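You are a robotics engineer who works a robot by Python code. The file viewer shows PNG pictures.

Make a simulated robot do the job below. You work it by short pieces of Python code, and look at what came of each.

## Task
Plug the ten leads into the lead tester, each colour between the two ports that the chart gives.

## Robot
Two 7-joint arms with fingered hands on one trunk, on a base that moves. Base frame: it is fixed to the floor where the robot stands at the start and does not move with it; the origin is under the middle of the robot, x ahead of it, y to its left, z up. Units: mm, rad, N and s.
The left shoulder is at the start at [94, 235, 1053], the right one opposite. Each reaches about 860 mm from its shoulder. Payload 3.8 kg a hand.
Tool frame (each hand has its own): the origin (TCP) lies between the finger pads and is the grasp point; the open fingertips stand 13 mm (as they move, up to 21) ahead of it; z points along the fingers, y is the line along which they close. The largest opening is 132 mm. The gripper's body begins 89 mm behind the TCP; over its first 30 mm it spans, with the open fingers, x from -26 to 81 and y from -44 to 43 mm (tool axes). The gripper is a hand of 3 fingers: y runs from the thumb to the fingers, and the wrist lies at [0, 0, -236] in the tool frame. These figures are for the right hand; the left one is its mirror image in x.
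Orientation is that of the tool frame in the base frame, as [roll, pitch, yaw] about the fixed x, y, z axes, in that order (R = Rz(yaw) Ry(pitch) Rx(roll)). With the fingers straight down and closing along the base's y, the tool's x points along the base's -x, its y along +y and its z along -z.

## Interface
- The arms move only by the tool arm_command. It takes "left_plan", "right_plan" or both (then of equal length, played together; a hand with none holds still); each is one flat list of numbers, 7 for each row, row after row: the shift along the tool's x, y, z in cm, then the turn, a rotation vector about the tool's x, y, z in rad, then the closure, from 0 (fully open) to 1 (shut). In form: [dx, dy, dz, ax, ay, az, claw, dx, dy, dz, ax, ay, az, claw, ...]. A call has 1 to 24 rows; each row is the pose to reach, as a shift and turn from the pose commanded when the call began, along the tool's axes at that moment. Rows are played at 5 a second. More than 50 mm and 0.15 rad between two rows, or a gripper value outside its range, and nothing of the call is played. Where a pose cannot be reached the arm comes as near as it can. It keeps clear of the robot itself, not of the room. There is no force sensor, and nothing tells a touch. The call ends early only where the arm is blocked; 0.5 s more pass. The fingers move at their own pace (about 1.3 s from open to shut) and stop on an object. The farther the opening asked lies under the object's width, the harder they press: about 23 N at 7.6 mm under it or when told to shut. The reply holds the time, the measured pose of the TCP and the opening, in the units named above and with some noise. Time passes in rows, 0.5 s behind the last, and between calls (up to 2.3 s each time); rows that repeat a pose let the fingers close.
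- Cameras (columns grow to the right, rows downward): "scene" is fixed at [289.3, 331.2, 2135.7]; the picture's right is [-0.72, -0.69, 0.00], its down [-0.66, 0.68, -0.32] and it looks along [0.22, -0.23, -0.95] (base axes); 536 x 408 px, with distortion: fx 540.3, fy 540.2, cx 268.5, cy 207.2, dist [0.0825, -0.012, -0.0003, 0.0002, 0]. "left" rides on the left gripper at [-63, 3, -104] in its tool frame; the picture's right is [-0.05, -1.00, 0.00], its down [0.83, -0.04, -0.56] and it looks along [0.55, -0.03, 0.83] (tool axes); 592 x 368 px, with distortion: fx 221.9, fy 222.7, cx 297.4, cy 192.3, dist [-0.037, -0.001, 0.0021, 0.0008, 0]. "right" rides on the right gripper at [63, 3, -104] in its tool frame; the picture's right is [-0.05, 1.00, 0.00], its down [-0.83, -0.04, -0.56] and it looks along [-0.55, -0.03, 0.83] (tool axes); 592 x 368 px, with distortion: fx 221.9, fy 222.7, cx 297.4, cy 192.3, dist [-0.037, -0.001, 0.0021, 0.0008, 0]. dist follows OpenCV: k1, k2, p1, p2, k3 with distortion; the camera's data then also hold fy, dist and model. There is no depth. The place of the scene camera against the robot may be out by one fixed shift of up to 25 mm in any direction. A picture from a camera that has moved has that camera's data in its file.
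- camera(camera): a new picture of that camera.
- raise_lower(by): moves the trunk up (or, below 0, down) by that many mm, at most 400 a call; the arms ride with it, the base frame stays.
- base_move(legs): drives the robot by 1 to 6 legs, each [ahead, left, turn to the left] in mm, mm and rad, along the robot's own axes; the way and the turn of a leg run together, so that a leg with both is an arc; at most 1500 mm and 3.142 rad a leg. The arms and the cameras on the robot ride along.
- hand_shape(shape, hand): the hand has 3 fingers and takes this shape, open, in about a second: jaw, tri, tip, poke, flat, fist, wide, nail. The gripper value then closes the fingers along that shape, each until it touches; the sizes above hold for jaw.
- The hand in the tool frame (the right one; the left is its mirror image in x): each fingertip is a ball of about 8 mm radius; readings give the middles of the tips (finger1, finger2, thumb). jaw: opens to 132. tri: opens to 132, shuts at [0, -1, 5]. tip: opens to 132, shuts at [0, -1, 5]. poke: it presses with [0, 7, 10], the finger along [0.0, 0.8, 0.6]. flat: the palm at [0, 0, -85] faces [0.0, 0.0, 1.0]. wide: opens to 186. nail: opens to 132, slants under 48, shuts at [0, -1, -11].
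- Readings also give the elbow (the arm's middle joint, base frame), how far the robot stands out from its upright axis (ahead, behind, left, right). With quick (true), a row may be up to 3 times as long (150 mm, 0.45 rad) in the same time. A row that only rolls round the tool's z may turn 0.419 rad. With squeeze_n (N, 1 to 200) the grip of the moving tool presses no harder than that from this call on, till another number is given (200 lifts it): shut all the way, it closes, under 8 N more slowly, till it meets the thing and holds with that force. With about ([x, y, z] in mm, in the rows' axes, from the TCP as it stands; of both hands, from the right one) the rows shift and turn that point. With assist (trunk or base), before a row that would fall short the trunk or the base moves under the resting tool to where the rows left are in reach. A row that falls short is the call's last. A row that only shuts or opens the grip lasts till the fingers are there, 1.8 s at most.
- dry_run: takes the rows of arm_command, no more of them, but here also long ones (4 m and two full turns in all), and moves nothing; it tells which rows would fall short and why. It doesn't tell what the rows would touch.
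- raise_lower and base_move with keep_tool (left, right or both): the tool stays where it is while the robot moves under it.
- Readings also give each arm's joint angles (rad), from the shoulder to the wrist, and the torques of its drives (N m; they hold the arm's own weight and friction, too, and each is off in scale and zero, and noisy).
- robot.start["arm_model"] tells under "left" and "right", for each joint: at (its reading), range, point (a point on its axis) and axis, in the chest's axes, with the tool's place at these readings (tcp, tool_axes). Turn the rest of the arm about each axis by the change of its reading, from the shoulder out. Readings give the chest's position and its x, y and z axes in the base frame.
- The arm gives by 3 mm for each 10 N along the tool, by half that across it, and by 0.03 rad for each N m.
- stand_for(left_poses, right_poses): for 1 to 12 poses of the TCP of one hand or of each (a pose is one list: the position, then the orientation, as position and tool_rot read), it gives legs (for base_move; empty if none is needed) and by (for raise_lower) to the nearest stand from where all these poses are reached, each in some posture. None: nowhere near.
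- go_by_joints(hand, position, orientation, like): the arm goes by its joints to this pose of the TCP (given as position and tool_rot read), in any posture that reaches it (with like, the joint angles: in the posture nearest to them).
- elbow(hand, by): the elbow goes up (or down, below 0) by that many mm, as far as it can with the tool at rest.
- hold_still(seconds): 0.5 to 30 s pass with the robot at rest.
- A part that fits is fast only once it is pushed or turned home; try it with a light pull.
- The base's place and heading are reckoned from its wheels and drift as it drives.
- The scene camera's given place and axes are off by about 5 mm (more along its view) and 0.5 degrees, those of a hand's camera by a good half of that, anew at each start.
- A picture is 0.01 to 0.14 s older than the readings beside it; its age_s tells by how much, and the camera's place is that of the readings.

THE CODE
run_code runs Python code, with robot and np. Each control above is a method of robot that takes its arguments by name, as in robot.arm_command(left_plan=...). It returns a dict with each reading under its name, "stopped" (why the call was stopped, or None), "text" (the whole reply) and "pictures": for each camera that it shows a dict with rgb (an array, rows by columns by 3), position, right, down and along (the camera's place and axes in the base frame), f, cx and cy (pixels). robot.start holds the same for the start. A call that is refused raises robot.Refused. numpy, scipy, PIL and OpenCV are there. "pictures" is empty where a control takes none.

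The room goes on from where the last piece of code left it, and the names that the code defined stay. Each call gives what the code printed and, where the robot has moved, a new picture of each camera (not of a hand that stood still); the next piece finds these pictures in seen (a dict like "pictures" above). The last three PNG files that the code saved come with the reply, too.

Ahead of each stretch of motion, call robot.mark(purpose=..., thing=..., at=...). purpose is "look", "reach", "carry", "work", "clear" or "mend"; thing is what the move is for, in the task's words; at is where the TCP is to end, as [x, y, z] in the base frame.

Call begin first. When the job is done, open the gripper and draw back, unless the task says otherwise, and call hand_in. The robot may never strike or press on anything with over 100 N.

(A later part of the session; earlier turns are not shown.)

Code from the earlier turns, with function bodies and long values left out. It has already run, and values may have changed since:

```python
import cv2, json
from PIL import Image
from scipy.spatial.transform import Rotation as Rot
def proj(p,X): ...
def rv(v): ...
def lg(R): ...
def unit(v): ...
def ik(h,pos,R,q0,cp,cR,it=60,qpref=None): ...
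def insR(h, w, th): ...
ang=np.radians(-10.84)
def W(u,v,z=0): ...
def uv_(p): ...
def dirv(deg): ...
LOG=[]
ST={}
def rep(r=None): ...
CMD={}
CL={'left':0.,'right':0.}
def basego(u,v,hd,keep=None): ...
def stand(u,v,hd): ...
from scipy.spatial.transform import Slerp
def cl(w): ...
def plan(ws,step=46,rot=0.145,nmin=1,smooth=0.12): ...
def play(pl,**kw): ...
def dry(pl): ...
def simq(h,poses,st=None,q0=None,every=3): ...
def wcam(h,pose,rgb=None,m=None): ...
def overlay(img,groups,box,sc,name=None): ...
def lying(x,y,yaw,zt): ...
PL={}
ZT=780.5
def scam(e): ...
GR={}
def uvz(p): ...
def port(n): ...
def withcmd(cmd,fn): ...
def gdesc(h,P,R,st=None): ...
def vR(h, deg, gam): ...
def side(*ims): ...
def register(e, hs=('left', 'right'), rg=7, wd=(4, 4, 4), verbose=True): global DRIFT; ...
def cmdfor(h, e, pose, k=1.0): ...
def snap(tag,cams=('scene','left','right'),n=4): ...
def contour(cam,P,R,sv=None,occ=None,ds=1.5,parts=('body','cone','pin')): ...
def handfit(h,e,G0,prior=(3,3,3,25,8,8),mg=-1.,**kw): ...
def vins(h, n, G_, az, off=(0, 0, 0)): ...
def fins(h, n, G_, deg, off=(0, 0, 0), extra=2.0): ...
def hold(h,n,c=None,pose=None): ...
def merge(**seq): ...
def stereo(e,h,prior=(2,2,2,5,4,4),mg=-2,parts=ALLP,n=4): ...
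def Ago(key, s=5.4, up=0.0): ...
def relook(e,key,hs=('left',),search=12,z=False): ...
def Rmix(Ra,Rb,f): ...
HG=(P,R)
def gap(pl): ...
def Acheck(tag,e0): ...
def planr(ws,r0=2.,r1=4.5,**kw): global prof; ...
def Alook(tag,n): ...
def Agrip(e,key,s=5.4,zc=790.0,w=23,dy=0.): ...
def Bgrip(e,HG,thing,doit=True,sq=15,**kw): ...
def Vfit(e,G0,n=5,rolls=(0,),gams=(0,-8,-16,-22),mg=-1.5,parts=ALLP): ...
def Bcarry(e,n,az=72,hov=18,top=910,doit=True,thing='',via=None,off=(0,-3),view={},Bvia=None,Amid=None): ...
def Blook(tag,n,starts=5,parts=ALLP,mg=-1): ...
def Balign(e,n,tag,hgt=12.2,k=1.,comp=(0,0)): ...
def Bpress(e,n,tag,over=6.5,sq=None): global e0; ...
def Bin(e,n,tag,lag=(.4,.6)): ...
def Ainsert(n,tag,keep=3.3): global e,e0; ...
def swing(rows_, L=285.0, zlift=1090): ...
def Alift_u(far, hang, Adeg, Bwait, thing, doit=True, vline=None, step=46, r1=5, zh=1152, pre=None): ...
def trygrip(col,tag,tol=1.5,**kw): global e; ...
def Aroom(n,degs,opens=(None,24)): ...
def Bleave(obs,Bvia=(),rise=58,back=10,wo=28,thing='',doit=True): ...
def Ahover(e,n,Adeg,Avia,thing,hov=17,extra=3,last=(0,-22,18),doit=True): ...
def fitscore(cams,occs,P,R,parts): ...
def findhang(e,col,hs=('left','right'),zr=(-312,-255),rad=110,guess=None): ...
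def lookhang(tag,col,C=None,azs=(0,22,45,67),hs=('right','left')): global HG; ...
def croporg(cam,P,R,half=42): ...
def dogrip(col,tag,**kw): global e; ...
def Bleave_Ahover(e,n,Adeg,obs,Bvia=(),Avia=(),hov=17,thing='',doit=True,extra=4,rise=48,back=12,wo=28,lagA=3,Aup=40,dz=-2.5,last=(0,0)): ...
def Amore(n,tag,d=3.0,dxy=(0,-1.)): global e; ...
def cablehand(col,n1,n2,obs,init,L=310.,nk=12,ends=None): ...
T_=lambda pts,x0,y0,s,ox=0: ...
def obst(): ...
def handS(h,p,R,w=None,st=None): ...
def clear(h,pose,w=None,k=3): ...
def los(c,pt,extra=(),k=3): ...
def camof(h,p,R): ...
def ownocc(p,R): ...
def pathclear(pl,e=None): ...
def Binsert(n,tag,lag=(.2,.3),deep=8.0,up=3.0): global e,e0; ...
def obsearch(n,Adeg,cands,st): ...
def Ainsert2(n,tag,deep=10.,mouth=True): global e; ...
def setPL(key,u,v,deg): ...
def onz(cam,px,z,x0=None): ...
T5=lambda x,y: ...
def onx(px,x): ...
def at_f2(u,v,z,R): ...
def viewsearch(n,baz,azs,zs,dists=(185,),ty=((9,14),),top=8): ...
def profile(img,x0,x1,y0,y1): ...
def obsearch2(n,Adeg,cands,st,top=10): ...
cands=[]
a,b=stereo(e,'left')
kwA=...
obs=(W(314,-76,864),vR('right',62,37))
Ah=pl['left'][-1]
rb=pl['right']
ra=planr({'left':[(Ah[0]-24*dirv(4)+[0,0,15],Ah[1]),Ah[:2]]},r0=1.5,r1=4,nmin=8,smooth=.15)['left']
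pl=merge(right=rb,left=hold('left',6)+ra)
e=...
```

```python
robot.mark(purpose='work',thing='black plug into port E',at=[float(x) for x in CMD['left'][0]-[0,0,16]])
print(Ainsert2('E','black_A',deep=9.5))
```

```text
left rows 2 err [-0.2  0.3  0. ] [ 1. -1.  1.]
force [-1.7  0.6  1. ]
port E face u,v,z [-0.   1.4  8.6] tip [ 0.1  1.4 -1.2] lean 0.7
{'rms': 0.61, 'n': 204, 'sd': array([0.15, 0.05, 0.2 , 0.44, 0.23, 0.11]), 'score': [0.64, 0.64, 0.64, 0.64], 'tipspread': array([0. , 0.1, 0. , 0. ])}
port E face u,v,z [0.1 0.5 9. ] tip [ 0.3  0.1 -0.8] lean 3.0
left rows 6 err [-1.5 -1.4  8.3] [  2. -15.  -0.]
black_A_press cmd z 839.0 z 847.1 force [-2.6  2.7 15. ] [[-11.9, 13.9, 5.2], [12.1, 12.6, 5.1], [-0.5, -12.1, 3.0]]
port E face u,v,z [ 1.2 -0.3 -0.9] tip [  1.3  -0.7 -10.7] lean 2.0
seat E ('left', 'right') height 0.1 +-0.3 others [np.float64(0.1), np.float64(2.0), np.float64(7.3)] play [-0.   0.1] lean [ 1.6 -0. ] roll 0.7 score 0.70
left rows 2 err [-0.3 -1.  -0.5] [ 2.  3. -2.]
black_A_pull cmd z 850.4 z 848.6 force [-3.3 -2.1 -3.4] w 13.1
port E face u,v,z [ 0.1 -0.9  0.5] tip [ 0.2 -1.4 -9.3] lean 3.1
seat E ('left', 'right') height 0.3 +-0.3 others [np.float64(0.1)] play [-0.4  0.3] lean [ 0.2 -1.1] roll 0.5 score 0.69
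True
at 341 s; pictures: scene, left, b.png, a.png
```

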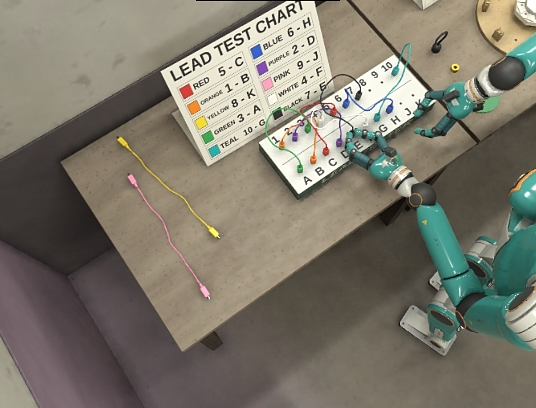

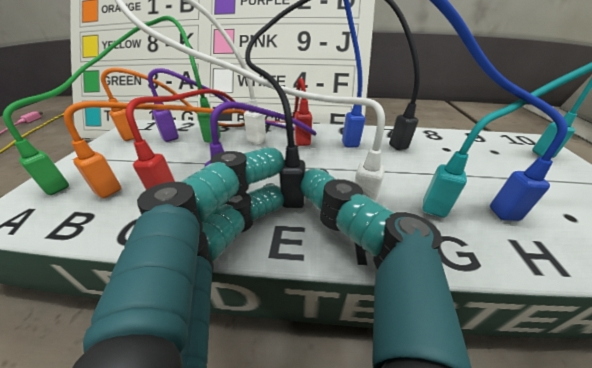

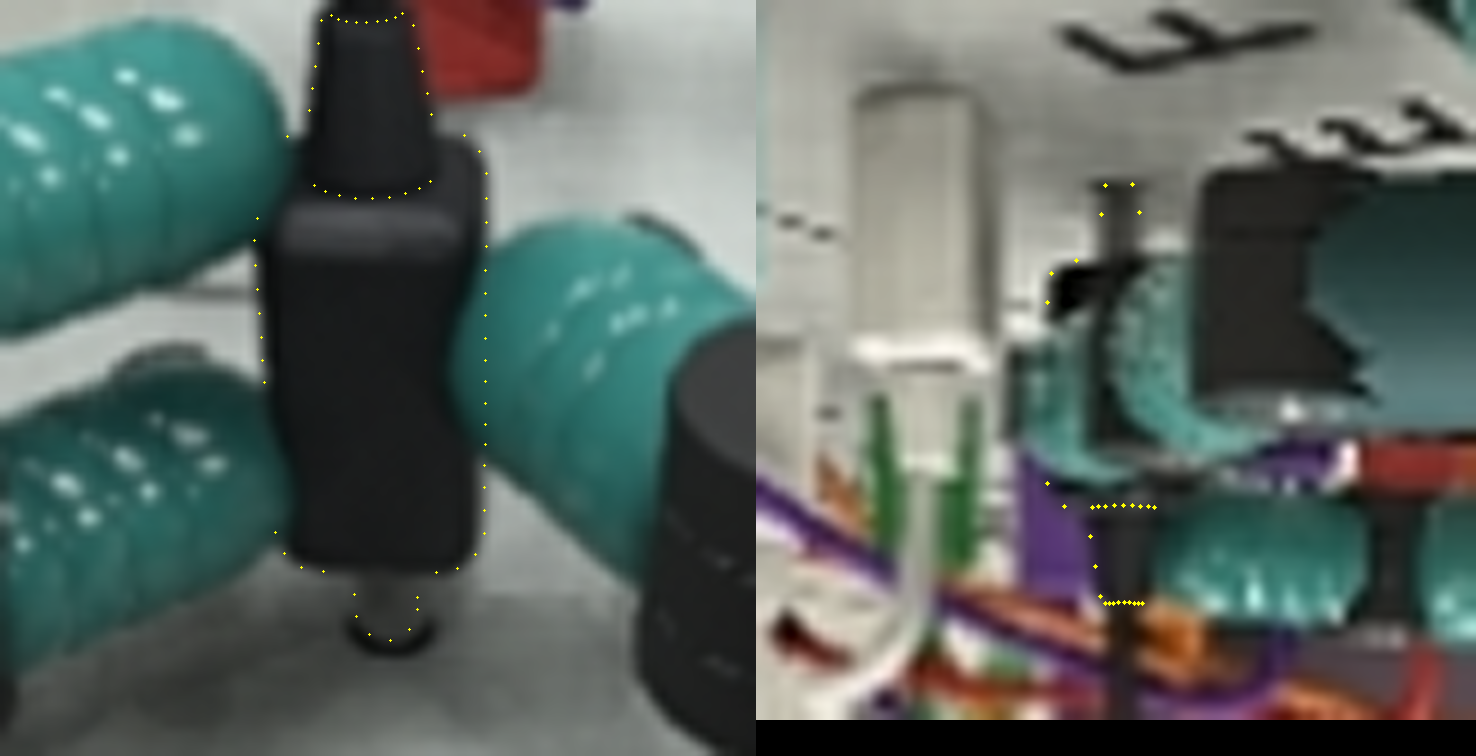

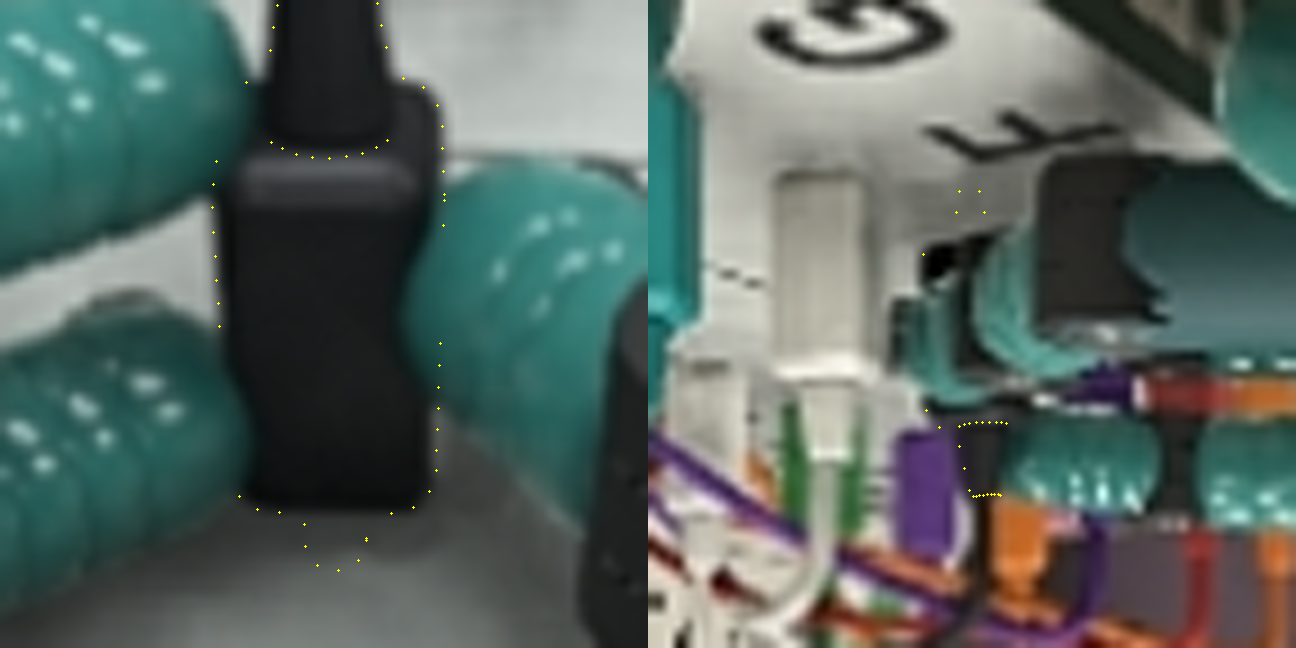

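```python
e=snap('black_done'); register(e,verbose=False)
Image.fromarray(overlay(e['scene']['rgb'],[(contour(scam(e),*lying(*PL[k],ZT),ds=3)[1],(0,0,255)) for k in('yel_n','yel_f','pink_n','pink_f')],(100,120,240,310),5)).save('a.png')
q0=[1.0,.9,-.5,1.6,1.1,-1.6,.3]
for key in('yel_n','pink_n'):
    g=Ago(key)
    for bu in (120,150,180,210,240):
        q=np.array([1.0,.9,-.5,1.4,1.1,-1.6,-1.0]); q,er,P=ik('left',g[0],g[1],q,*stand(bu,-538,15),it=200); print(key,bu,q.round(2),'%.3f'%er,round(np.linalg.norm(P[5]-P[1])))
LG={d['tag']:d for d in LOG}
for t in LG:
    if t.endswith('A_grip') and ('purp' in t or 'green' in t): print(t,LG[t]['st']['left_joint angles'],uv_(np.r_[LG[t]['st']['robot x, y, heading'][:2],0]).round())
```

```text
yel_n 120 [ 1.28  0.37 -0.21  0.73  0.46 -1.75  1.69] 0.000 600
yel_n 150 [ 1.31  0.41 -0.22  0.64  0.48 -1.7   1.63] 0.000 608
yel_n 180 [ 1.37  0.44 -0.23  0.48  0.5  -1.62  1.55] 0.000 616
yel_n 210 [ 1.61  0.4  -0.74  0.03  1.   -1.37  1.34] 0.011 623
yel_n 240 [ 1.42  0.54 -0.42  0.36  0.69 -1.55  1.46] 0.055 622
pink_n 120 [ 0.93  0.64 -0.13  1.25  0.61 -1.91  1.46] 0.000 538
pink_n 150 [ 0.96  0.68 -0.13  1.16  0.63 -1.86  1.39] 0.000 552
pink_n 180 [ 0.99  0.72 -0.14  1.05  0.64 -1.81  1.32] 0.000 567
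pink_n 210 [ 1.04  0.75 -0.15  0.91  0.65 -1.75  1.24] 0.000 583
pink_n 240 [ 1.11  0.77 -0.17  0.74  0.65 -1.67  1.14] 0.000 600
at 341 s; pictures: a.png
```

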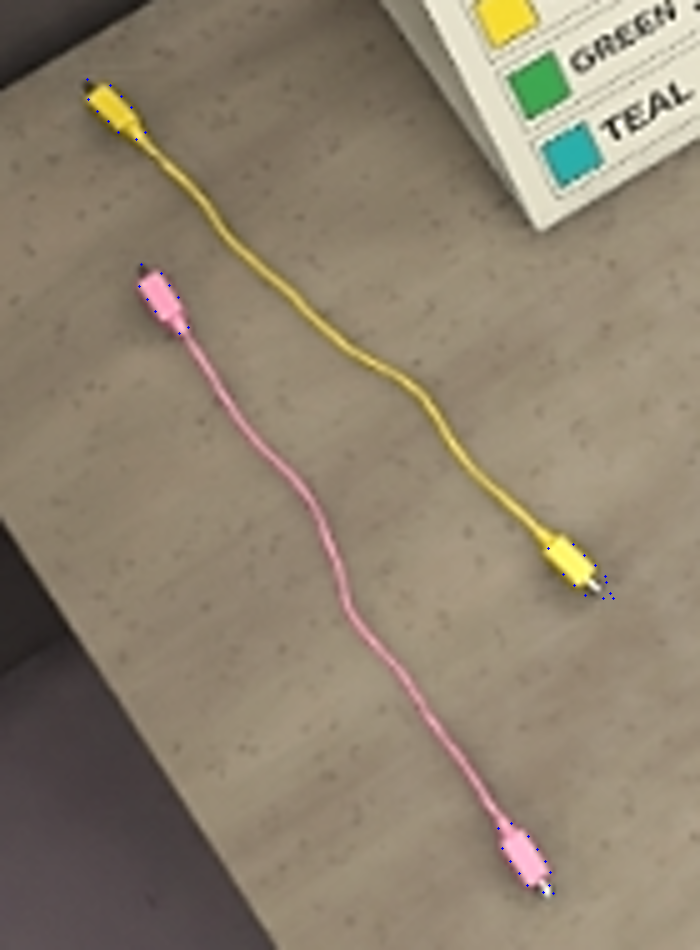

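```python
g=Ago('yel_n')
for b in ((120,-515,15),(100,-515,15),(140,-505,15),(160,-515,25)):
    q,er,P=ik('left',g[0],g[1],[1.28,.37,-.21,.9,.46,-1.75,1.69],*stand(*b),it=200); print(b,q.round(2),'%.3f'%er,round(np.linalg.norm(P[5]-P[1])))
for n,b in (('8',(375,-525,15)),('9',(375,-525,15))):
    for az in (40,60,85,100,110,120):
        t=vins('right',n,GR['right'],az,(0,0,0)); q,er,P=ik('right',*t,[1.63,.57,-1.21,.85,1.66,-1.38,-2.23],*stand(*b),it=200)
        print(n,az,clear('right',t,k=2),'los',los(camof('right',*t),port(n),k=1),q.round(2),'%.3f'%er,round(np.linalg.norm(P[5]-P[1])))
for n,d in (('K',-15),('K',-8),('K',0),('J',4.5)):
    t=fins('left',n,GR['left'],d,(0,0,0),3)
    q,er,P=ik('left',*t,[.45,-.13,-.71,1.59,-1.18,-.73,2.61],*stand(375,-525,15),it=200); print(n,d,q.round(2),'%.3f'%er,uvz(P[3]).round(),clear('left',t,k=2))
```

```text
(120, -515, 15) [ 1.17  0.39 -0.2   0.95  0.47 -1.84  1.73] 0.000 579
(100, -515, 15) [ 1.16  0.37 -0.21  0.98  0.46 -1.86  1.77] 0.000 575
(140, -505, 15) [ 1.14  0.43 -0.18  0.98  0.48 -1.85  1.71] 0.000 575
(160, -515, 25) [ 1.51  0.26 -0.42  0.33  0.61 -1.55  1.56] 0.026 621
8 40 [(-6.0, 'teal'), (-0.0, '7')] los [(34.0, '7')] [ 1.58  0.68 -1.28  1.19  1.52 -1.25 -1.18] 0.000 547
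8 60 [(8.0, '7'), (9.0, 'teal')] los [(34.0, '7')] [ 1.58  0.65 -1.26  1.09  1.59 -1.29 -1.62] 0.000 562
8 85 [(-13.0, 'teal'), (19.0, '7')] los [(34.0, '7')] [ 1.6   0.57 -1.23  0.91  1.65 -1.38 -2.16] 0.000 583
8 100 [(7.0, 'teal'), (22.0, 'H')] los [(34.0, '7')] [ 1.62  0.51 -1.23  0.79  1.67 -1.44 -2.48] 0.000 596
8 110 [(14.0, 'teal'), (22.0, 'H')] los [(34.0, '7')] [ 1.64  0.46 -1.24  0.69  1.67 -1.48 -2.69] 0.000 603
8 120 [(16.0, 'teal'), (19.0, '7')] los [(34.0, '7')] [ 1.66  0.41 -1.24  0.59  1.67 -1.52 -2.91] 0.000 611
9 40 [(-20.0, 'teal'), (8.0, '10')] los [(30.0, '10')] [ 1.54  0.8  -1.27  1.3   1.52 -1.24 -1.19] 0.000 529
9 60 [(-14.0, 'teal'), (21.0, '10')] los [(21.0, '10')] [ 1.54  0.77 -1.25  1.21  1.59 -1.28 -1.63] 0.000 544
9 85 [(-3.0, 'teal'), (25.0, '10')] los [(-0.0, 'teal')] [ 1.56  0.7  -1.23  1.05  1.65 -1.38 -2.15] 0.000 566
9 100 [(-1.0, 'teal'), (19.0, '10')] los [(21.0, '10')] [ 1.57  0.65 -1.23  0.95  1.67 -1.44 -2.46] 0.000 578
9 110 [(1.0, 'teal'), (14.0, '10')] los [(25.0, '10')] [ 1.59  0.61 -1.23  0.88  1.67 -1.48 -2.66] 0.000 586
9 120 [(2.0, 'teal'), (8.0, '10')] los [(29.0, '10')] [ 1.61  0.57 -1.24  0.82  1.67 -1.51 -2.85] 0.000 593
K -15 [ 0.48  0.03 -0.78  1.66 -0.8  -0.51  2.45] 0.000 [ 131. -464.  837.] [(27.0, 'H'), (34.0, 'blue')]
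K -8 [ 0.44 -0.06 -0.78  1.62 -1.   -0.59  2.54] 0.000 [ 164. -472.  837.] [(33.0, 'H'), (39.0, 'blue')]
K 0 [ 0.42 -0.16 -0.78  1.54 -1.21 -0.71  2.65] 0.000 [ 196. -474.  842.] [(37.0, 'H'), (43.0, 'blue')]
J 4.5 [ 0.4  -0.13 -0.74  1.6  -1.21 -0.73  2.65] 0.000 [ 186. -482.  838.] [(3.0, 'H'), (9.0, 'blue')]
at 341 s; pictures: none, as the robot has not moved
```

```python
def ride(pose,u,v,hd=15):
    # pose (command frame) to take now so that the base move to (u,v,hd) carries the hand to 'pose'
    b=ST['robot x, y, heading']; Rz=rv([0,0,b[2]-ang-np.radians(hd)]); return Rz@(pose[0]-W(u,v))+[b[0],b[1],0],Rz@pose[1]
print(W(0,0),ST['robot x, y, heading'],uv_(np.r_[ST['robot x, y, heading'][:2],0]))
def Arelease(wopen=19,dy=1.,relax=2.8,backd=55,rise=10):
    p,Rc=CMD['left']; p=p-[0,0,relax]; y=unit(Rc[:,1]*[1,1,0]); zh=unit(Rc[:,2]*[1,1,0])
    return [(p,Rc,1.),(p+dy*y,Rc,cl(wopen))],(p+dy*y-zh*backd+[0,0,rise],Rc,cl(wopen))
def Aout(first,wps,step=44,**kw):
    c0=CL['left']; CL['left']=first[-1][2]
    r=withcmd({'left':first[-1][:2]},lambda:plan({'left':wps},step=step,**kw))['left']; CL['left']=c0; return first+r
PB=(140,-508,15)
h=ride(cmdfor('left',e,Ago('yel_n',5.2,up=50),k=0),*PB); print(uvz(h[0]))
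first,bk=Arelease(); Rc=bk[1]
ra=Aout(first,[bk,(W(70,-88,900),Rmix(Rc,h[1],.35),cl(24)),(h[0]+W(12,-22,45)-W(0,0,0),Rmix(Rc,h[1],.85),cl(27)),(h[0],h[1],cl(27))],smooth=.07)
Bw=(W(324+30,-112,897),vR('right',74,26),cl(36)); rb=plan({'right':[Bw]},nmin=7)['right']
pl=merge(left=ra,right=hold('right',4)+rb); print(gap(pl).min()); pathclear(pl); simq('left',ra,every=5); print([uvz(x[0]).round().astype(int).tolist() for x in ra]); dry(pl)
```

```text
[ 604.82 -115.04    0.  ] [11.1, -331.6, 0.068] [ 324.36 -542.4 ]
[-94.64 -24.84 845.2 ]
62.0
left -15p-E 0F 6E 32 47 61 66 69 65 59 58 52 51 42 35 33
right 53 53 53 53 56 64 75 86 98 104 105 105 105 105 105 105
   left 0 [ 0.31 -0.08 -0.39  1.73 -0.83 -0.43  2.25] 0.000 [ 114. -525.  830.]
   left 5 [ 0.29  0.13 -0.46  2.18 -0.39 -1.02  1.99] 0.000 [  49. -544.  828.]
   left 10 [ 0.79  0.26  0.01  1.96  0.21 -1.96  1.74] 0.000 [ -15. -388.  894.]
   left 15 [ 1.21  0.48 -0.2   1.01  0.54 -1.94  1.73] 0.000 [ -66. -301. 1014.]
[[158, 0, 848], [157, 0, 848], [158, -12, 850], [158, -44, 857], [141, -62, 867], [116, -71, 879], [92, -80, 890], [66, -85, 898], [38, -79, 898], [9, -72, 896], [-19, -64, 894], [-48, -56, 892], [-75, -48, 888], [-89, -36, 868], [-93, -28, 851], [-95, -25, 845]]
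dry 16 rows: every row is in reach
at 341 s; pictures: scene
```

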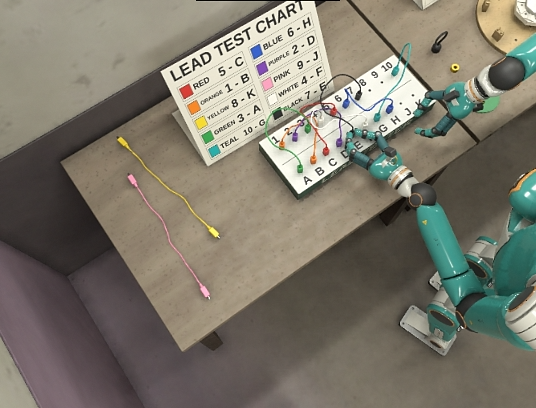

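```python
Bw=(W(354,-118,897),vR('right',74,26),cl(36)); rb=plan({'right':[Bw]},nmin=7)['right']
pl=merge(left=ra,right=hold('right',4)+rb)
if dry(pl):
    robot.mark(purpose='reach',thing='yellow lead',at=[float(x) for x in Ago('yel_n',5.2,up=50)[0]])
    r=play(pl); rep()
    if not r['stopped']:
        r=basego(*PB); print(r['stopped']); rep()
e=snap('yel_A_above'); register(e,rg=9,wd=(8,8,8)); e0=e
im=relook(e,'yel_n',search=20); Image.fromarray(im).save('a.png')
```

```text
dry 16 rows: every row is in reach
left rows 16 err [-0.  -0.7  3. ] [ 4.  2. -3.]
right rows 16 err [ 0.  -0.9 -1.4] [-0.  1.  1.]
left uvz [-94.  -24.7 848.2] w 27.6 q [ 1.22  0.53 -0.3   1.02  0.65 -1.92  1.78] elb [ -76. -302. 1021.]
right uvz [ 354.8 -117.8  895.6] w 34.7 q [ 1.37  1.36 -1.23  2.33  1.31 -0.96 -1.25] elb [ 751. -180. 1163.]
base uv [ 324. -542.] hd 14.9 chest [23.3, -330.7, 1155.1] out [696.0, 280.0, 400.0, 569.0]
None
left uvz [-276.4   12.9  845.7] w 27.4 q [ 1.22  0.53 -0.3   1.02  0.65 -1.92  1.78] elb [-260. -267. 1020.]
right uvz [170.9 -80.4 896.9] w 34.7 q [ 1.37  1.36 -1.23  2.33  1.31 -0.96 -1.25] elb [ 565. -141. 1162.]
base uv [ 140. -500.] hd 14.4 chest [96.0, -154.7, 1155.4] out [697.0, 280.0, 402.0, 568.0]
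drift [-3.17 -6.15 -1.84]
  left [] corr [0. 0. 0. 0. 0. 0.] res [0.]
  right [] corr [0. 0. 0. 0. 0. 0.] res [0.]
yel_n [-269.9   -4.7] 189.4 {'rms': 0.41, 'n': 113, 'sd': array([0.12, 0.1 , 0.15])} in tool [13.2 -0.4 58.8]
at 346 s; pictures: scene, right, left, a.png
```

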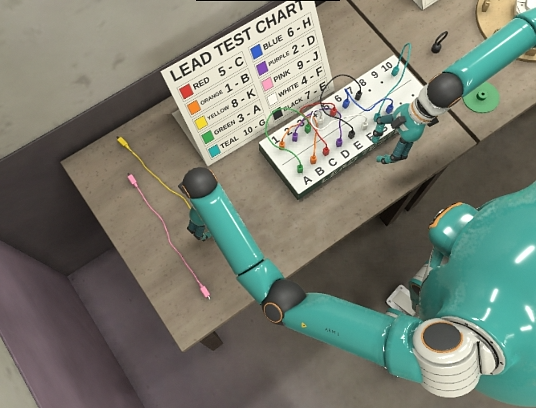

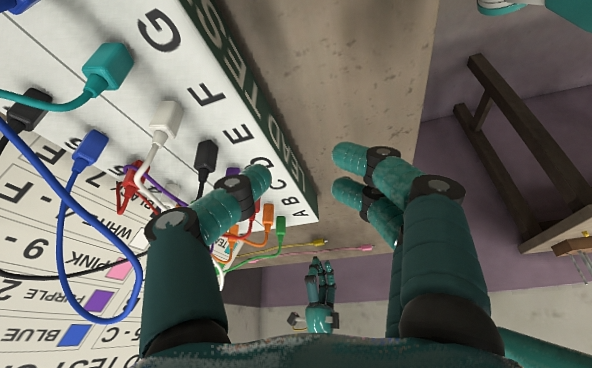

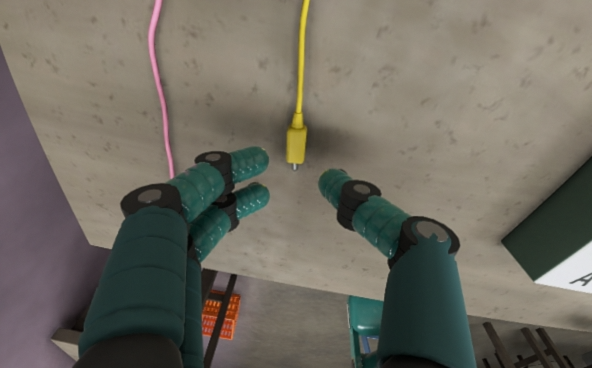

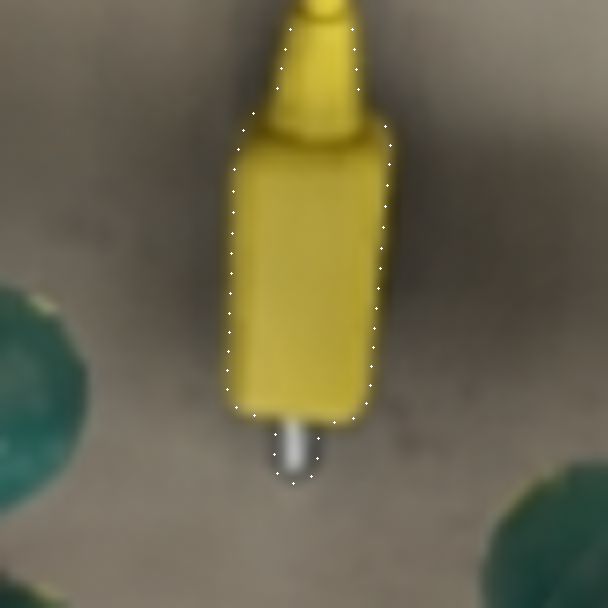

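```python
Agrip(e,'yel_n',s=5.0,w=23,dy=0,zc=791.5); e=Acheck('yel_A_grip',e0)
```

```text
left rows 7 err [-1.2 -3.   3.1] [-3. -9.  3.]
force [-0.4 -2.7  6.9]
left gam -84.2 side -0.1 | f1 [-27.6 -12.6  -0.6] f2 [ -3.5 -11.7   2. ] th [-16.   13.6   1.2] | tip [24.8 -1.8  7.6] {'rms': 0.58, 'n': 137, 'sd': array([0.39, 0.06, 0.47, 0.56, 0.35, 0.12]), 'score': [0.67, 0.66, 0.66, 0.51], 'tipspread': array([0. , 0.4, 0.5, 5.7])}
tilt 5.8 yaw 0.1 roll 3.8 | f1 [-27.6 -12.6  -0.6] f2 [ -3.5 -11.7   2. ] th [-16.   13.6   1.2] | tip [24.8 -1.8  7.6] [15.1 -1.8  6.6] [[-12.5, 10.8, 5.3], [11.7, 10.0, 5.0], [-0.7, -15.2, 2.9]]
at 349 s; pictures: scene, left, a.png
```

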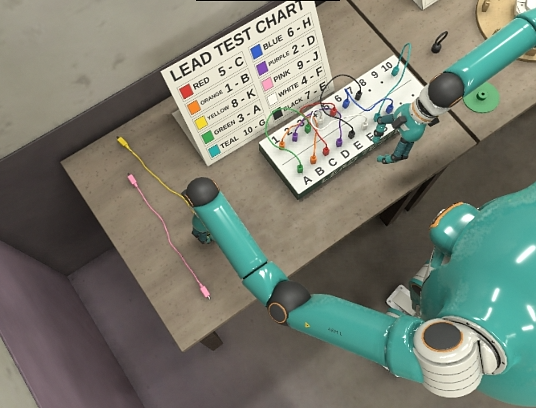

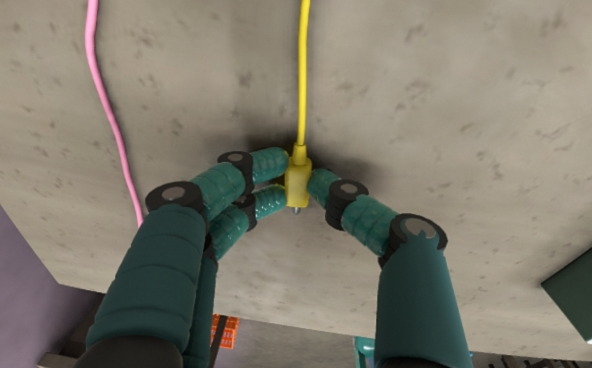

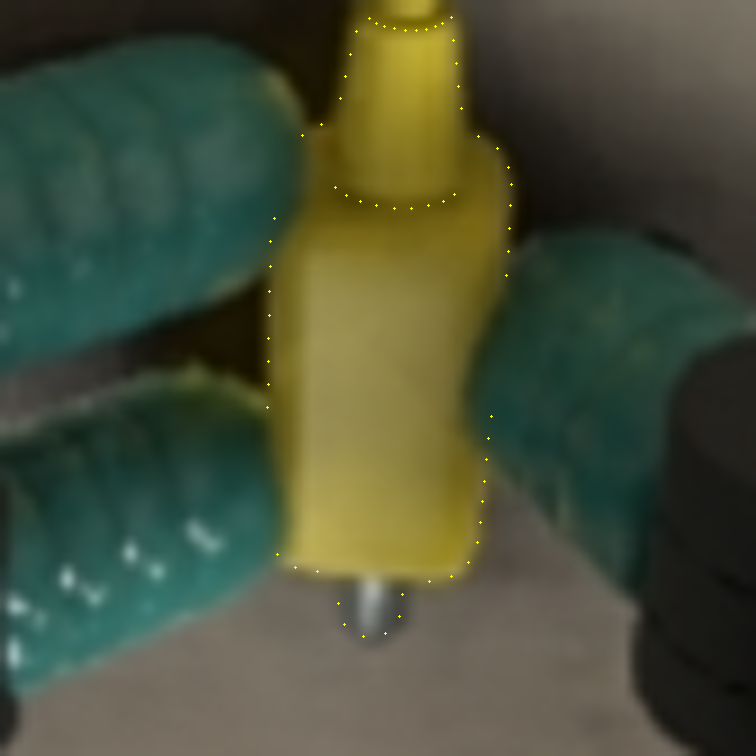

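```python
p0,Rc=CMD['left']; xh=unit(Rc[:,0]*[1,1,0]); p1=p0+[0,0,4.5]; p2=p1-3.0*xh
robot.mark(purpose='mend',thing='yellow lead',at=[float(x) for x in p2])
play({'left':[(p0+[0,0,2],Rc,cl(21)),(p2+[0,0,.5]-.8*xh,Rc,cl(21)),(p2-[0,0,4.5],Rc,cl(21)),(p2-[0,0,4.5],Rc,1.)]},squeeze_n=15)
e=Acheck('yel_A_grip2',e0)
```

```text
left rows 4 err [-0.9 -2.   4.4] [-1. -5.  0.]
force [-1.3 -2.7  5.9]
left gam -86.9 side -1.9 | f1 [-30.5 -12.5   2.2] f2 [ -5.3 -13.2   3.6] th [-17.   14.1   4.4] | tip [27.3 -3.1  8.8] {'rms': 0.61, 'n': 155, 'sd': array([0.34, 0.07, 0.42, 0.59, 0.38, 0.15]), 'score': [0.68, 0.67, 0.67, 0.6], 'tipspread': array([0. , 0. , 0. , 2.4])}
tilt 3.1 yaw 1.9 roll 3.5 | f1 [-30.5 -12.5   2.2] f2 [ -5.3 -13.2   3.6] th [-17.   14.1   4.4] | tip [27.3 -3.1  8.8] [17.5 -2.8  8.3] [[-12.5, 10.8, 5.3], [12.8, 10.8, 5.3], [0.3, -16.0, 2.1]]
at 351 s; pictures: scene, a.png
```

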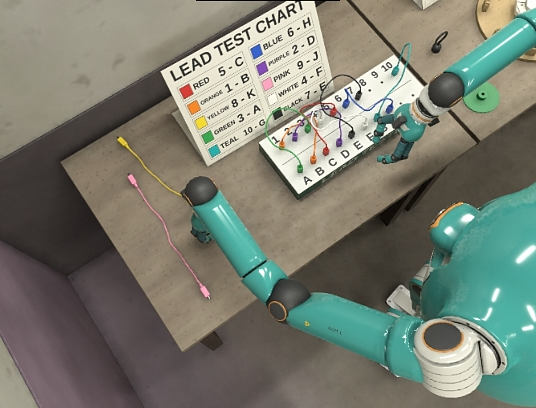

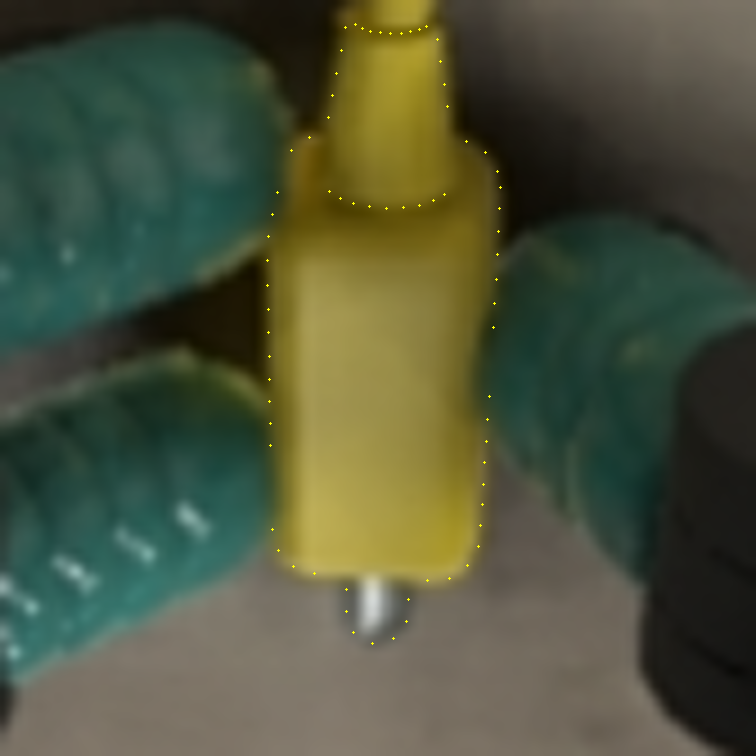

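```python
def rowsfrom(keys):
    # keys: list of (row index, position, rotation); smooth interpolation row by row
    from scipy.interpolate import PchipInterpolator
    k=np.array([x[0] for x in keys],float); n=int(k[-1]); t=np.arange(1,n+1)
    P=PchipInterpolator(k,np.array([x[1] for x in keys]))(t); R=Slerp(k,Rot.from_matrix(np.array([x[2] for x in keys])))(t).as_matrix()
    return [(p,r,1.) for p,r in zip(P,R)]
def chk(h,rw):
    P=np.array([CMD[h][0]]+[x[0] for x in rw]); R=[CMD[h][1]]+[x[1] for x in rw]
    print('steps',np.linalg.norm(np.diff(P,axis=0),axis=1).round().astype(int).tolist(),'rot max %.3f'%max(np.linalg.norm(lg(R[i+1]@R[i].T)) for i in range(len(rw))))
def liftv(u0,v0,v1,hang,du=-6):
    p0,R0c=CMD['left']; Rend=insR('left',dirv(-85),np.radians(8)); Rmid=insR('left',dirv(-6),np.radians(27)); pe=W(hang[0],hang[1],1152)-45*dirv(-85)
    ue=uv_(pe)[0]; k=int(np.ceil((ue-u0-45)/44))
    return rowsfrom([(0,p0,R0c),(1,p0+[0,0,12],R0c),(2,p0+[0,0,42],Rmix(R0c,Rmid,.06)),(6,W(u0+du,v0+(v1-v0)*.5,1000),Rmix(R0c,Rmid,.55)),(8,W(u0+du,v0+(v1-v0)*.8,1060),Rmix(R0c,Rmid,.8)),
        (12,W(u0+du,v1,1125),Rmid),(14,W(u0+12,v1-8,1155),insR('left',dirv(-14),np.radians(21))),(15,W(u0+38,v1-16,1163),insR('left',dirv(-20),np.radians(18))),
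        (14+k,W(ue-42,hang[1]-3,1156),insR('left',dirv(-74),np.radians(9))),(16+k,W(ue-6,uv_(pe)[1],1152),insR('left',dirv(-84),np.radians(8))),(17+k,pe,Rend)])
print(uvz(CMD['left'][0]))
ra=liftv(-275,14,0,(88,-66)); chk('left',ra); pl={'left':ra}; simq('left',ra,every=4); print([uvz(x[0]).round().astype(int).tolist() for x in ra]); print(gap(pl).min()); dry(pl)
```

```text
[-281.37   16.45  791.5 ]
steps [12, 30, 39, 44, 45, 39, 33, 27, 20, 16, 15, 15, 18, 19, 28, 36, 44, 47, 46, 40, 30, 22, 14, 6] rot max 0.159
   left 0 [ 1.2   0.5  -0.31  0.91  0.63 -1.8   1.72] 0.000 [-252. -267. 1012.]
   left 4 [ 1.01  0.68 -0.08  1.66  0.74 -1.86  1.81] 0.000 [-311. -327.  995.]
   left 8 [ 0.9   0.72  0.17  1.98  0.82 -1.65  1.73] 0.000 [-328. -362.  981.]
   left 12 [ 0.89  0.71  0.3   2.03  0.93 -1.52  1.62] 0.000 [-329. -365.  979.]
   left 16 [ 0.89  0.59  0.33  2.07  1.32 -1.48  1.4 ] 0.000 [-301. -353.  957.]
   left 20 [ 0.99  0.36  0.13  1.92  1.65 -1.51  1.1 ] 0.000 [-231. -304.  948.]
   left 23 [ 1.06  0.29  0.06  1.78  1.73 -1.56  0.98] 0.000 [-205. -283.  956.]
[[-281, 16, 804], [-281, 16, 834], [-281, 15, 872], [-281, 13, 917], [-281, 10, 961], [-281, 7, 1000], [-281, 5, 1033], [-281, 3, 1060], [-281, 2, 1080], [-281, 2, 1096], [-281, 1, 1110], [-281, 0, 1125], [-275, -3, 1141], [-263, -8, 1155], [-237, -16, 1163], [-202, -26, 1163], [-159, -37, 1162], [-113, -48, 1161], [-68, -58, 1159], [-28, -65, 1158], [1, -69, 1156], [23, -70, 1154], [37, -70, 1152], [43, -70, 1152]]
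164.0
dry 24 rows: every row is in reach
at 351 s; pictures: scene
```

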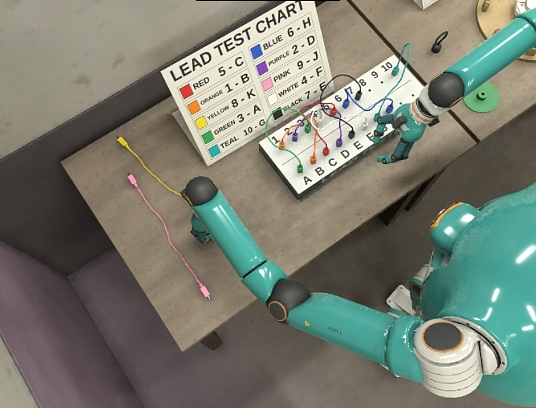

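```python
def liftv(u0,v0,v1,hang,du=-6,vm=-100):
    p0,R0c=CMD['left']; Rend=insR('left',dirv(-85),np.radians(8)); Rmid=insR('left',dirv(-6),np.radians(27)); pe=W(hang[0],hang[1],1152)-45*dirv(-85)
    ue,ve=uv_(pe); k=int(np.ceil((ue-u0-45)/44)); fr=lambda d,t:insR('left',dirv(d),np.radians(t)); m=15+(k-1)//2; fm=(m-15)/(k-1)
    return rowsfrom([(0,p0,R0c),(1,p0+[0,0,12],R0c),(2,p0+[0,0,42],Rmix(R0c,Rmid,.08)),(6,W(u0+du,v0+(v1-v0)*.5,1000),Rmix(R0c,Rmid,.56)),(8,W(u0+du,v0+(v1-v0)*.8,1060),Rmix(R0c,Rmid,.78)),
        (12,W(u0+du,v1,1125),Rmid),(14,W(u0+12,v1*.75+vm*.25,1155),fr(-18,21)),(15,W(u0+38,v1*.55+vm*.45,1163),fr(-25,18)),(m,W((u0+38)*(1-fm)+(ue-42)*fm,vm*.92,1161),fr(-25-48*fm,18-9*fm)),
        (14+k,W(ue-42,(vm+ve)/2,1156),fr(-73,9)),(16+k,W(ue-6,ve-2,1152),fr(-83,8)),(17+k,pe,Rend)])
ra=liftv(-275,14,0,(88,-66)); chk('left',ra); pl={'left':ra}; print([uvz(x[0]).round().astype(int).tolist() for x in ra]); print(gap(pl).min())
P_=np.array([CMD['left'][0]]+[x[0] for x in ra]); R_=[CMD['left'][1]]+[x[1] for x in ra]
ok=np.linalg.norm(np.diff(P_,axis=0),axis=1).max()<49.5 and max(np.linalg.norm(lg(R_[i+1]@R_[i].T)) for i in range(len(ra)))<.1495
print(ok)
if ok and dry(pl):
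    robot.mark(purpose='carry',thing='yellow lead',at=[float(x) for x in W(275,-95,1152)]); r=play(pl); rep()
    e=snap('yel_lifted')
```

```text
steps [12, 30, 39, 44, 45, 39, 33, 27, 20, 16, 15, 15, 19, 25, 34, 41, 46, 42, 43, 43, 34, 23, 15, 6] rot max 0.142
[[-281, 16, 804], [-281, 16, 834], [-281, 15, 872], [-281, 13, 917], [-281, 10, 961], [-281, 7, 1000], [-281, 5, 1033], [-281, 3, 1060], [-281, 2, 1080], [-281, 2, 1096], [-281, 1, 1110], [-281, 0, 1125], [-275, -9, 1141], [-263, -25, 1155], [-237, -45, 1163], [-201, -65, 1163], [-159, -83, 1162], [-118, -92, 1161], [-75, -92, 1160], [-32, -89, 1158], [1, -85, 1156], [23, -78, 1154], [37, -72, 1152], [43, -70, 1152]]
164.0
True
dry 24 rows: every row is in reach
left rows 24 err [-1.5  1.2  1.2] [ 0. -0.  3.]
left uvz [  42.3  -71.6 1153.2] w 10.1 q [ 1.05  0.34  0.02  1.79  1.76 -1.51  0.98] elb [-222. -285.  962.]
right uvz [172.2 -82.3 896.9] w 34.7 q [ 1.37  1.36 -1.23  2.33  1.31 -0.96 -1.25] elb [ 564. -140. 1168.]
base uv [ 136. -502.] hd 14.7 chest [94.0, -157.0, 1155.7] out [536.0, 280.0, 352.0, 569.0]
at 357 s; pictures: scene, left
```

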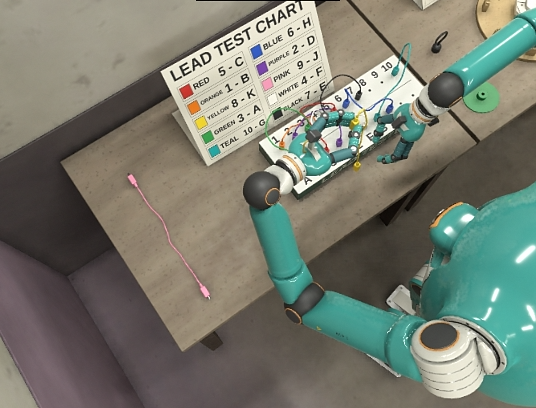

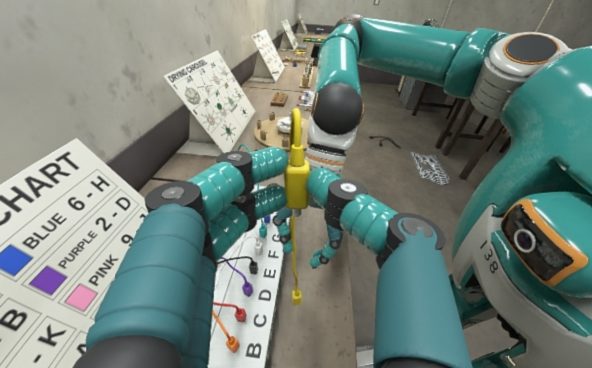

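```python
r=basego(373,-526,15); print(r['stopped']); rep()
e=snap('yel_base'); register(e,rg=9,wd=(8,8,8))
e=lookhang('yel_hang','yel')
```

```text
None
left uvz [ 277.2  -95.  1151.9] w 10.6 q [ 1.05  0.34  0.02  1.79  1.76 -1.51  0.98] elb [  18. -311.  959.]
right uvz [ 406.9 -106.7  897. ] w 34.7 q [ 1.37  1.36 -1.23  2.33  1.31 -0.96 -1.25] elb [ 799. -168. 1166.]
base uv [ 376. -523.] hd 14.9 chest [25.7, -382.9, 1154.8] out [536.0, 280.0, 352.0, 570.0]
drift [-2.31 -6.7  -0.08]
  left ['J', 'K'] corr [-0.1 -0.2  0.1 -0.7  0.3 -0.4] res [0.  0.1]
  right ['9', 'K'] corr [ 0.1  0.2 -0.2 -0.2  1.1  0.6] res [0.1 0.1]
hang guess [352. -93. 873.] score 0.94
face [352.2 -94.1 858.6] lean 7.6 to -102, face az 15.5 {'rms': 0.61, 'n': 134, 'sd': array([0.18, 0.23, 0.13, 1.11, 0.38, 0.66])}
at 363 s; pictures: scene, right, left, a.png
```

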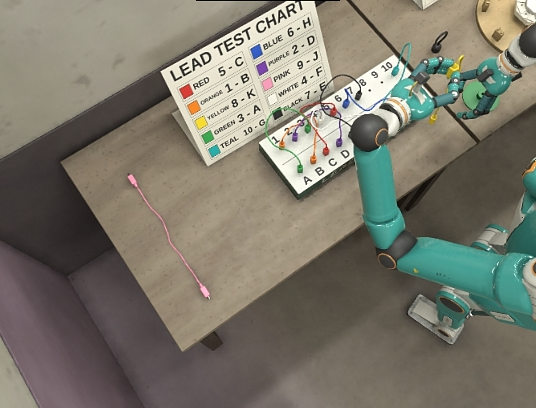

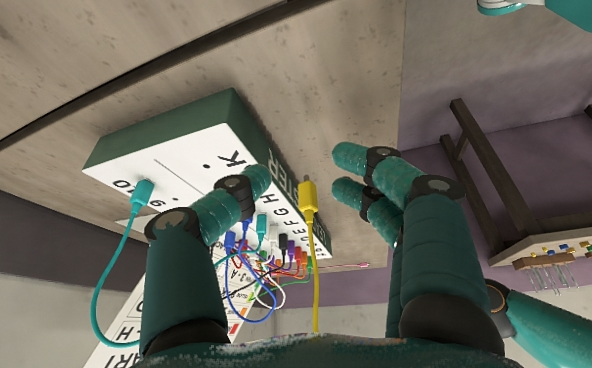

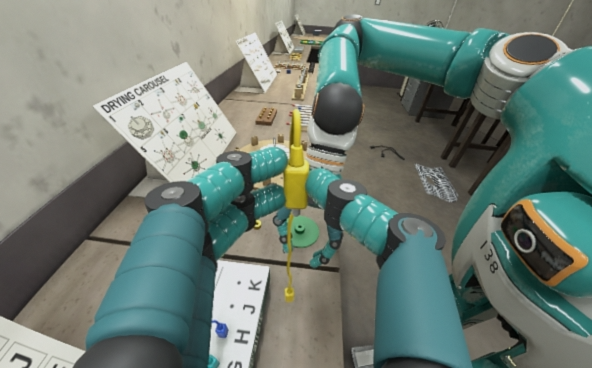

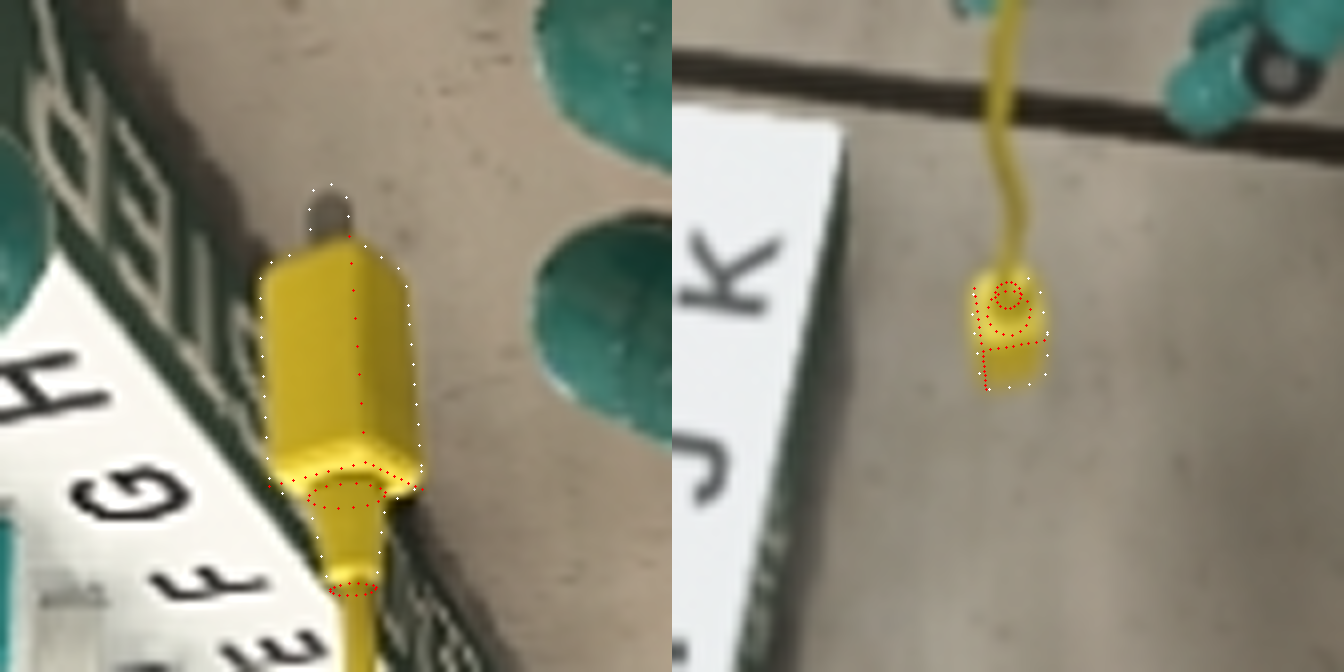

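```python
Hp=HG; e=lookhang('yel_hang2','yel'); print(np.linalg.norm(HG[0]-Hp[0]))
LG={d['tag']:d for d in LOG}; e1=LG['black_done']; e2=LG['yel_A_above']
Image.fromarray(side(cv2.resize(e1['left']['rgb'][0:180,230:440],None,fx=3,fy=3,interpolation=cv2.INTER_CUBIC),cv2.resize(e['right']['rgb'][210:340,200:320],None,fx=5,fy=5,interpolation=cv2.INTER_CUBIC),cv2.resize(e2['scene']['rgb'][55:165,300:410],None,fx=6,fy=6,interpolation=cv2.INTER_CUBIC))).save('b.png')
```

```text
hang guess [330. -91. 873.] score 0.94
face [332.5 -91.9 855.9] lean 3.6 to -110, face az 17.2 {'rms': 0.57, 'n': 125, 'sd': array([0.18, 0.2 , 0.12, 1.22, 0.38, 0.61])}
19.997712113699343
at 365 s; pictures: a.png, b.png
```

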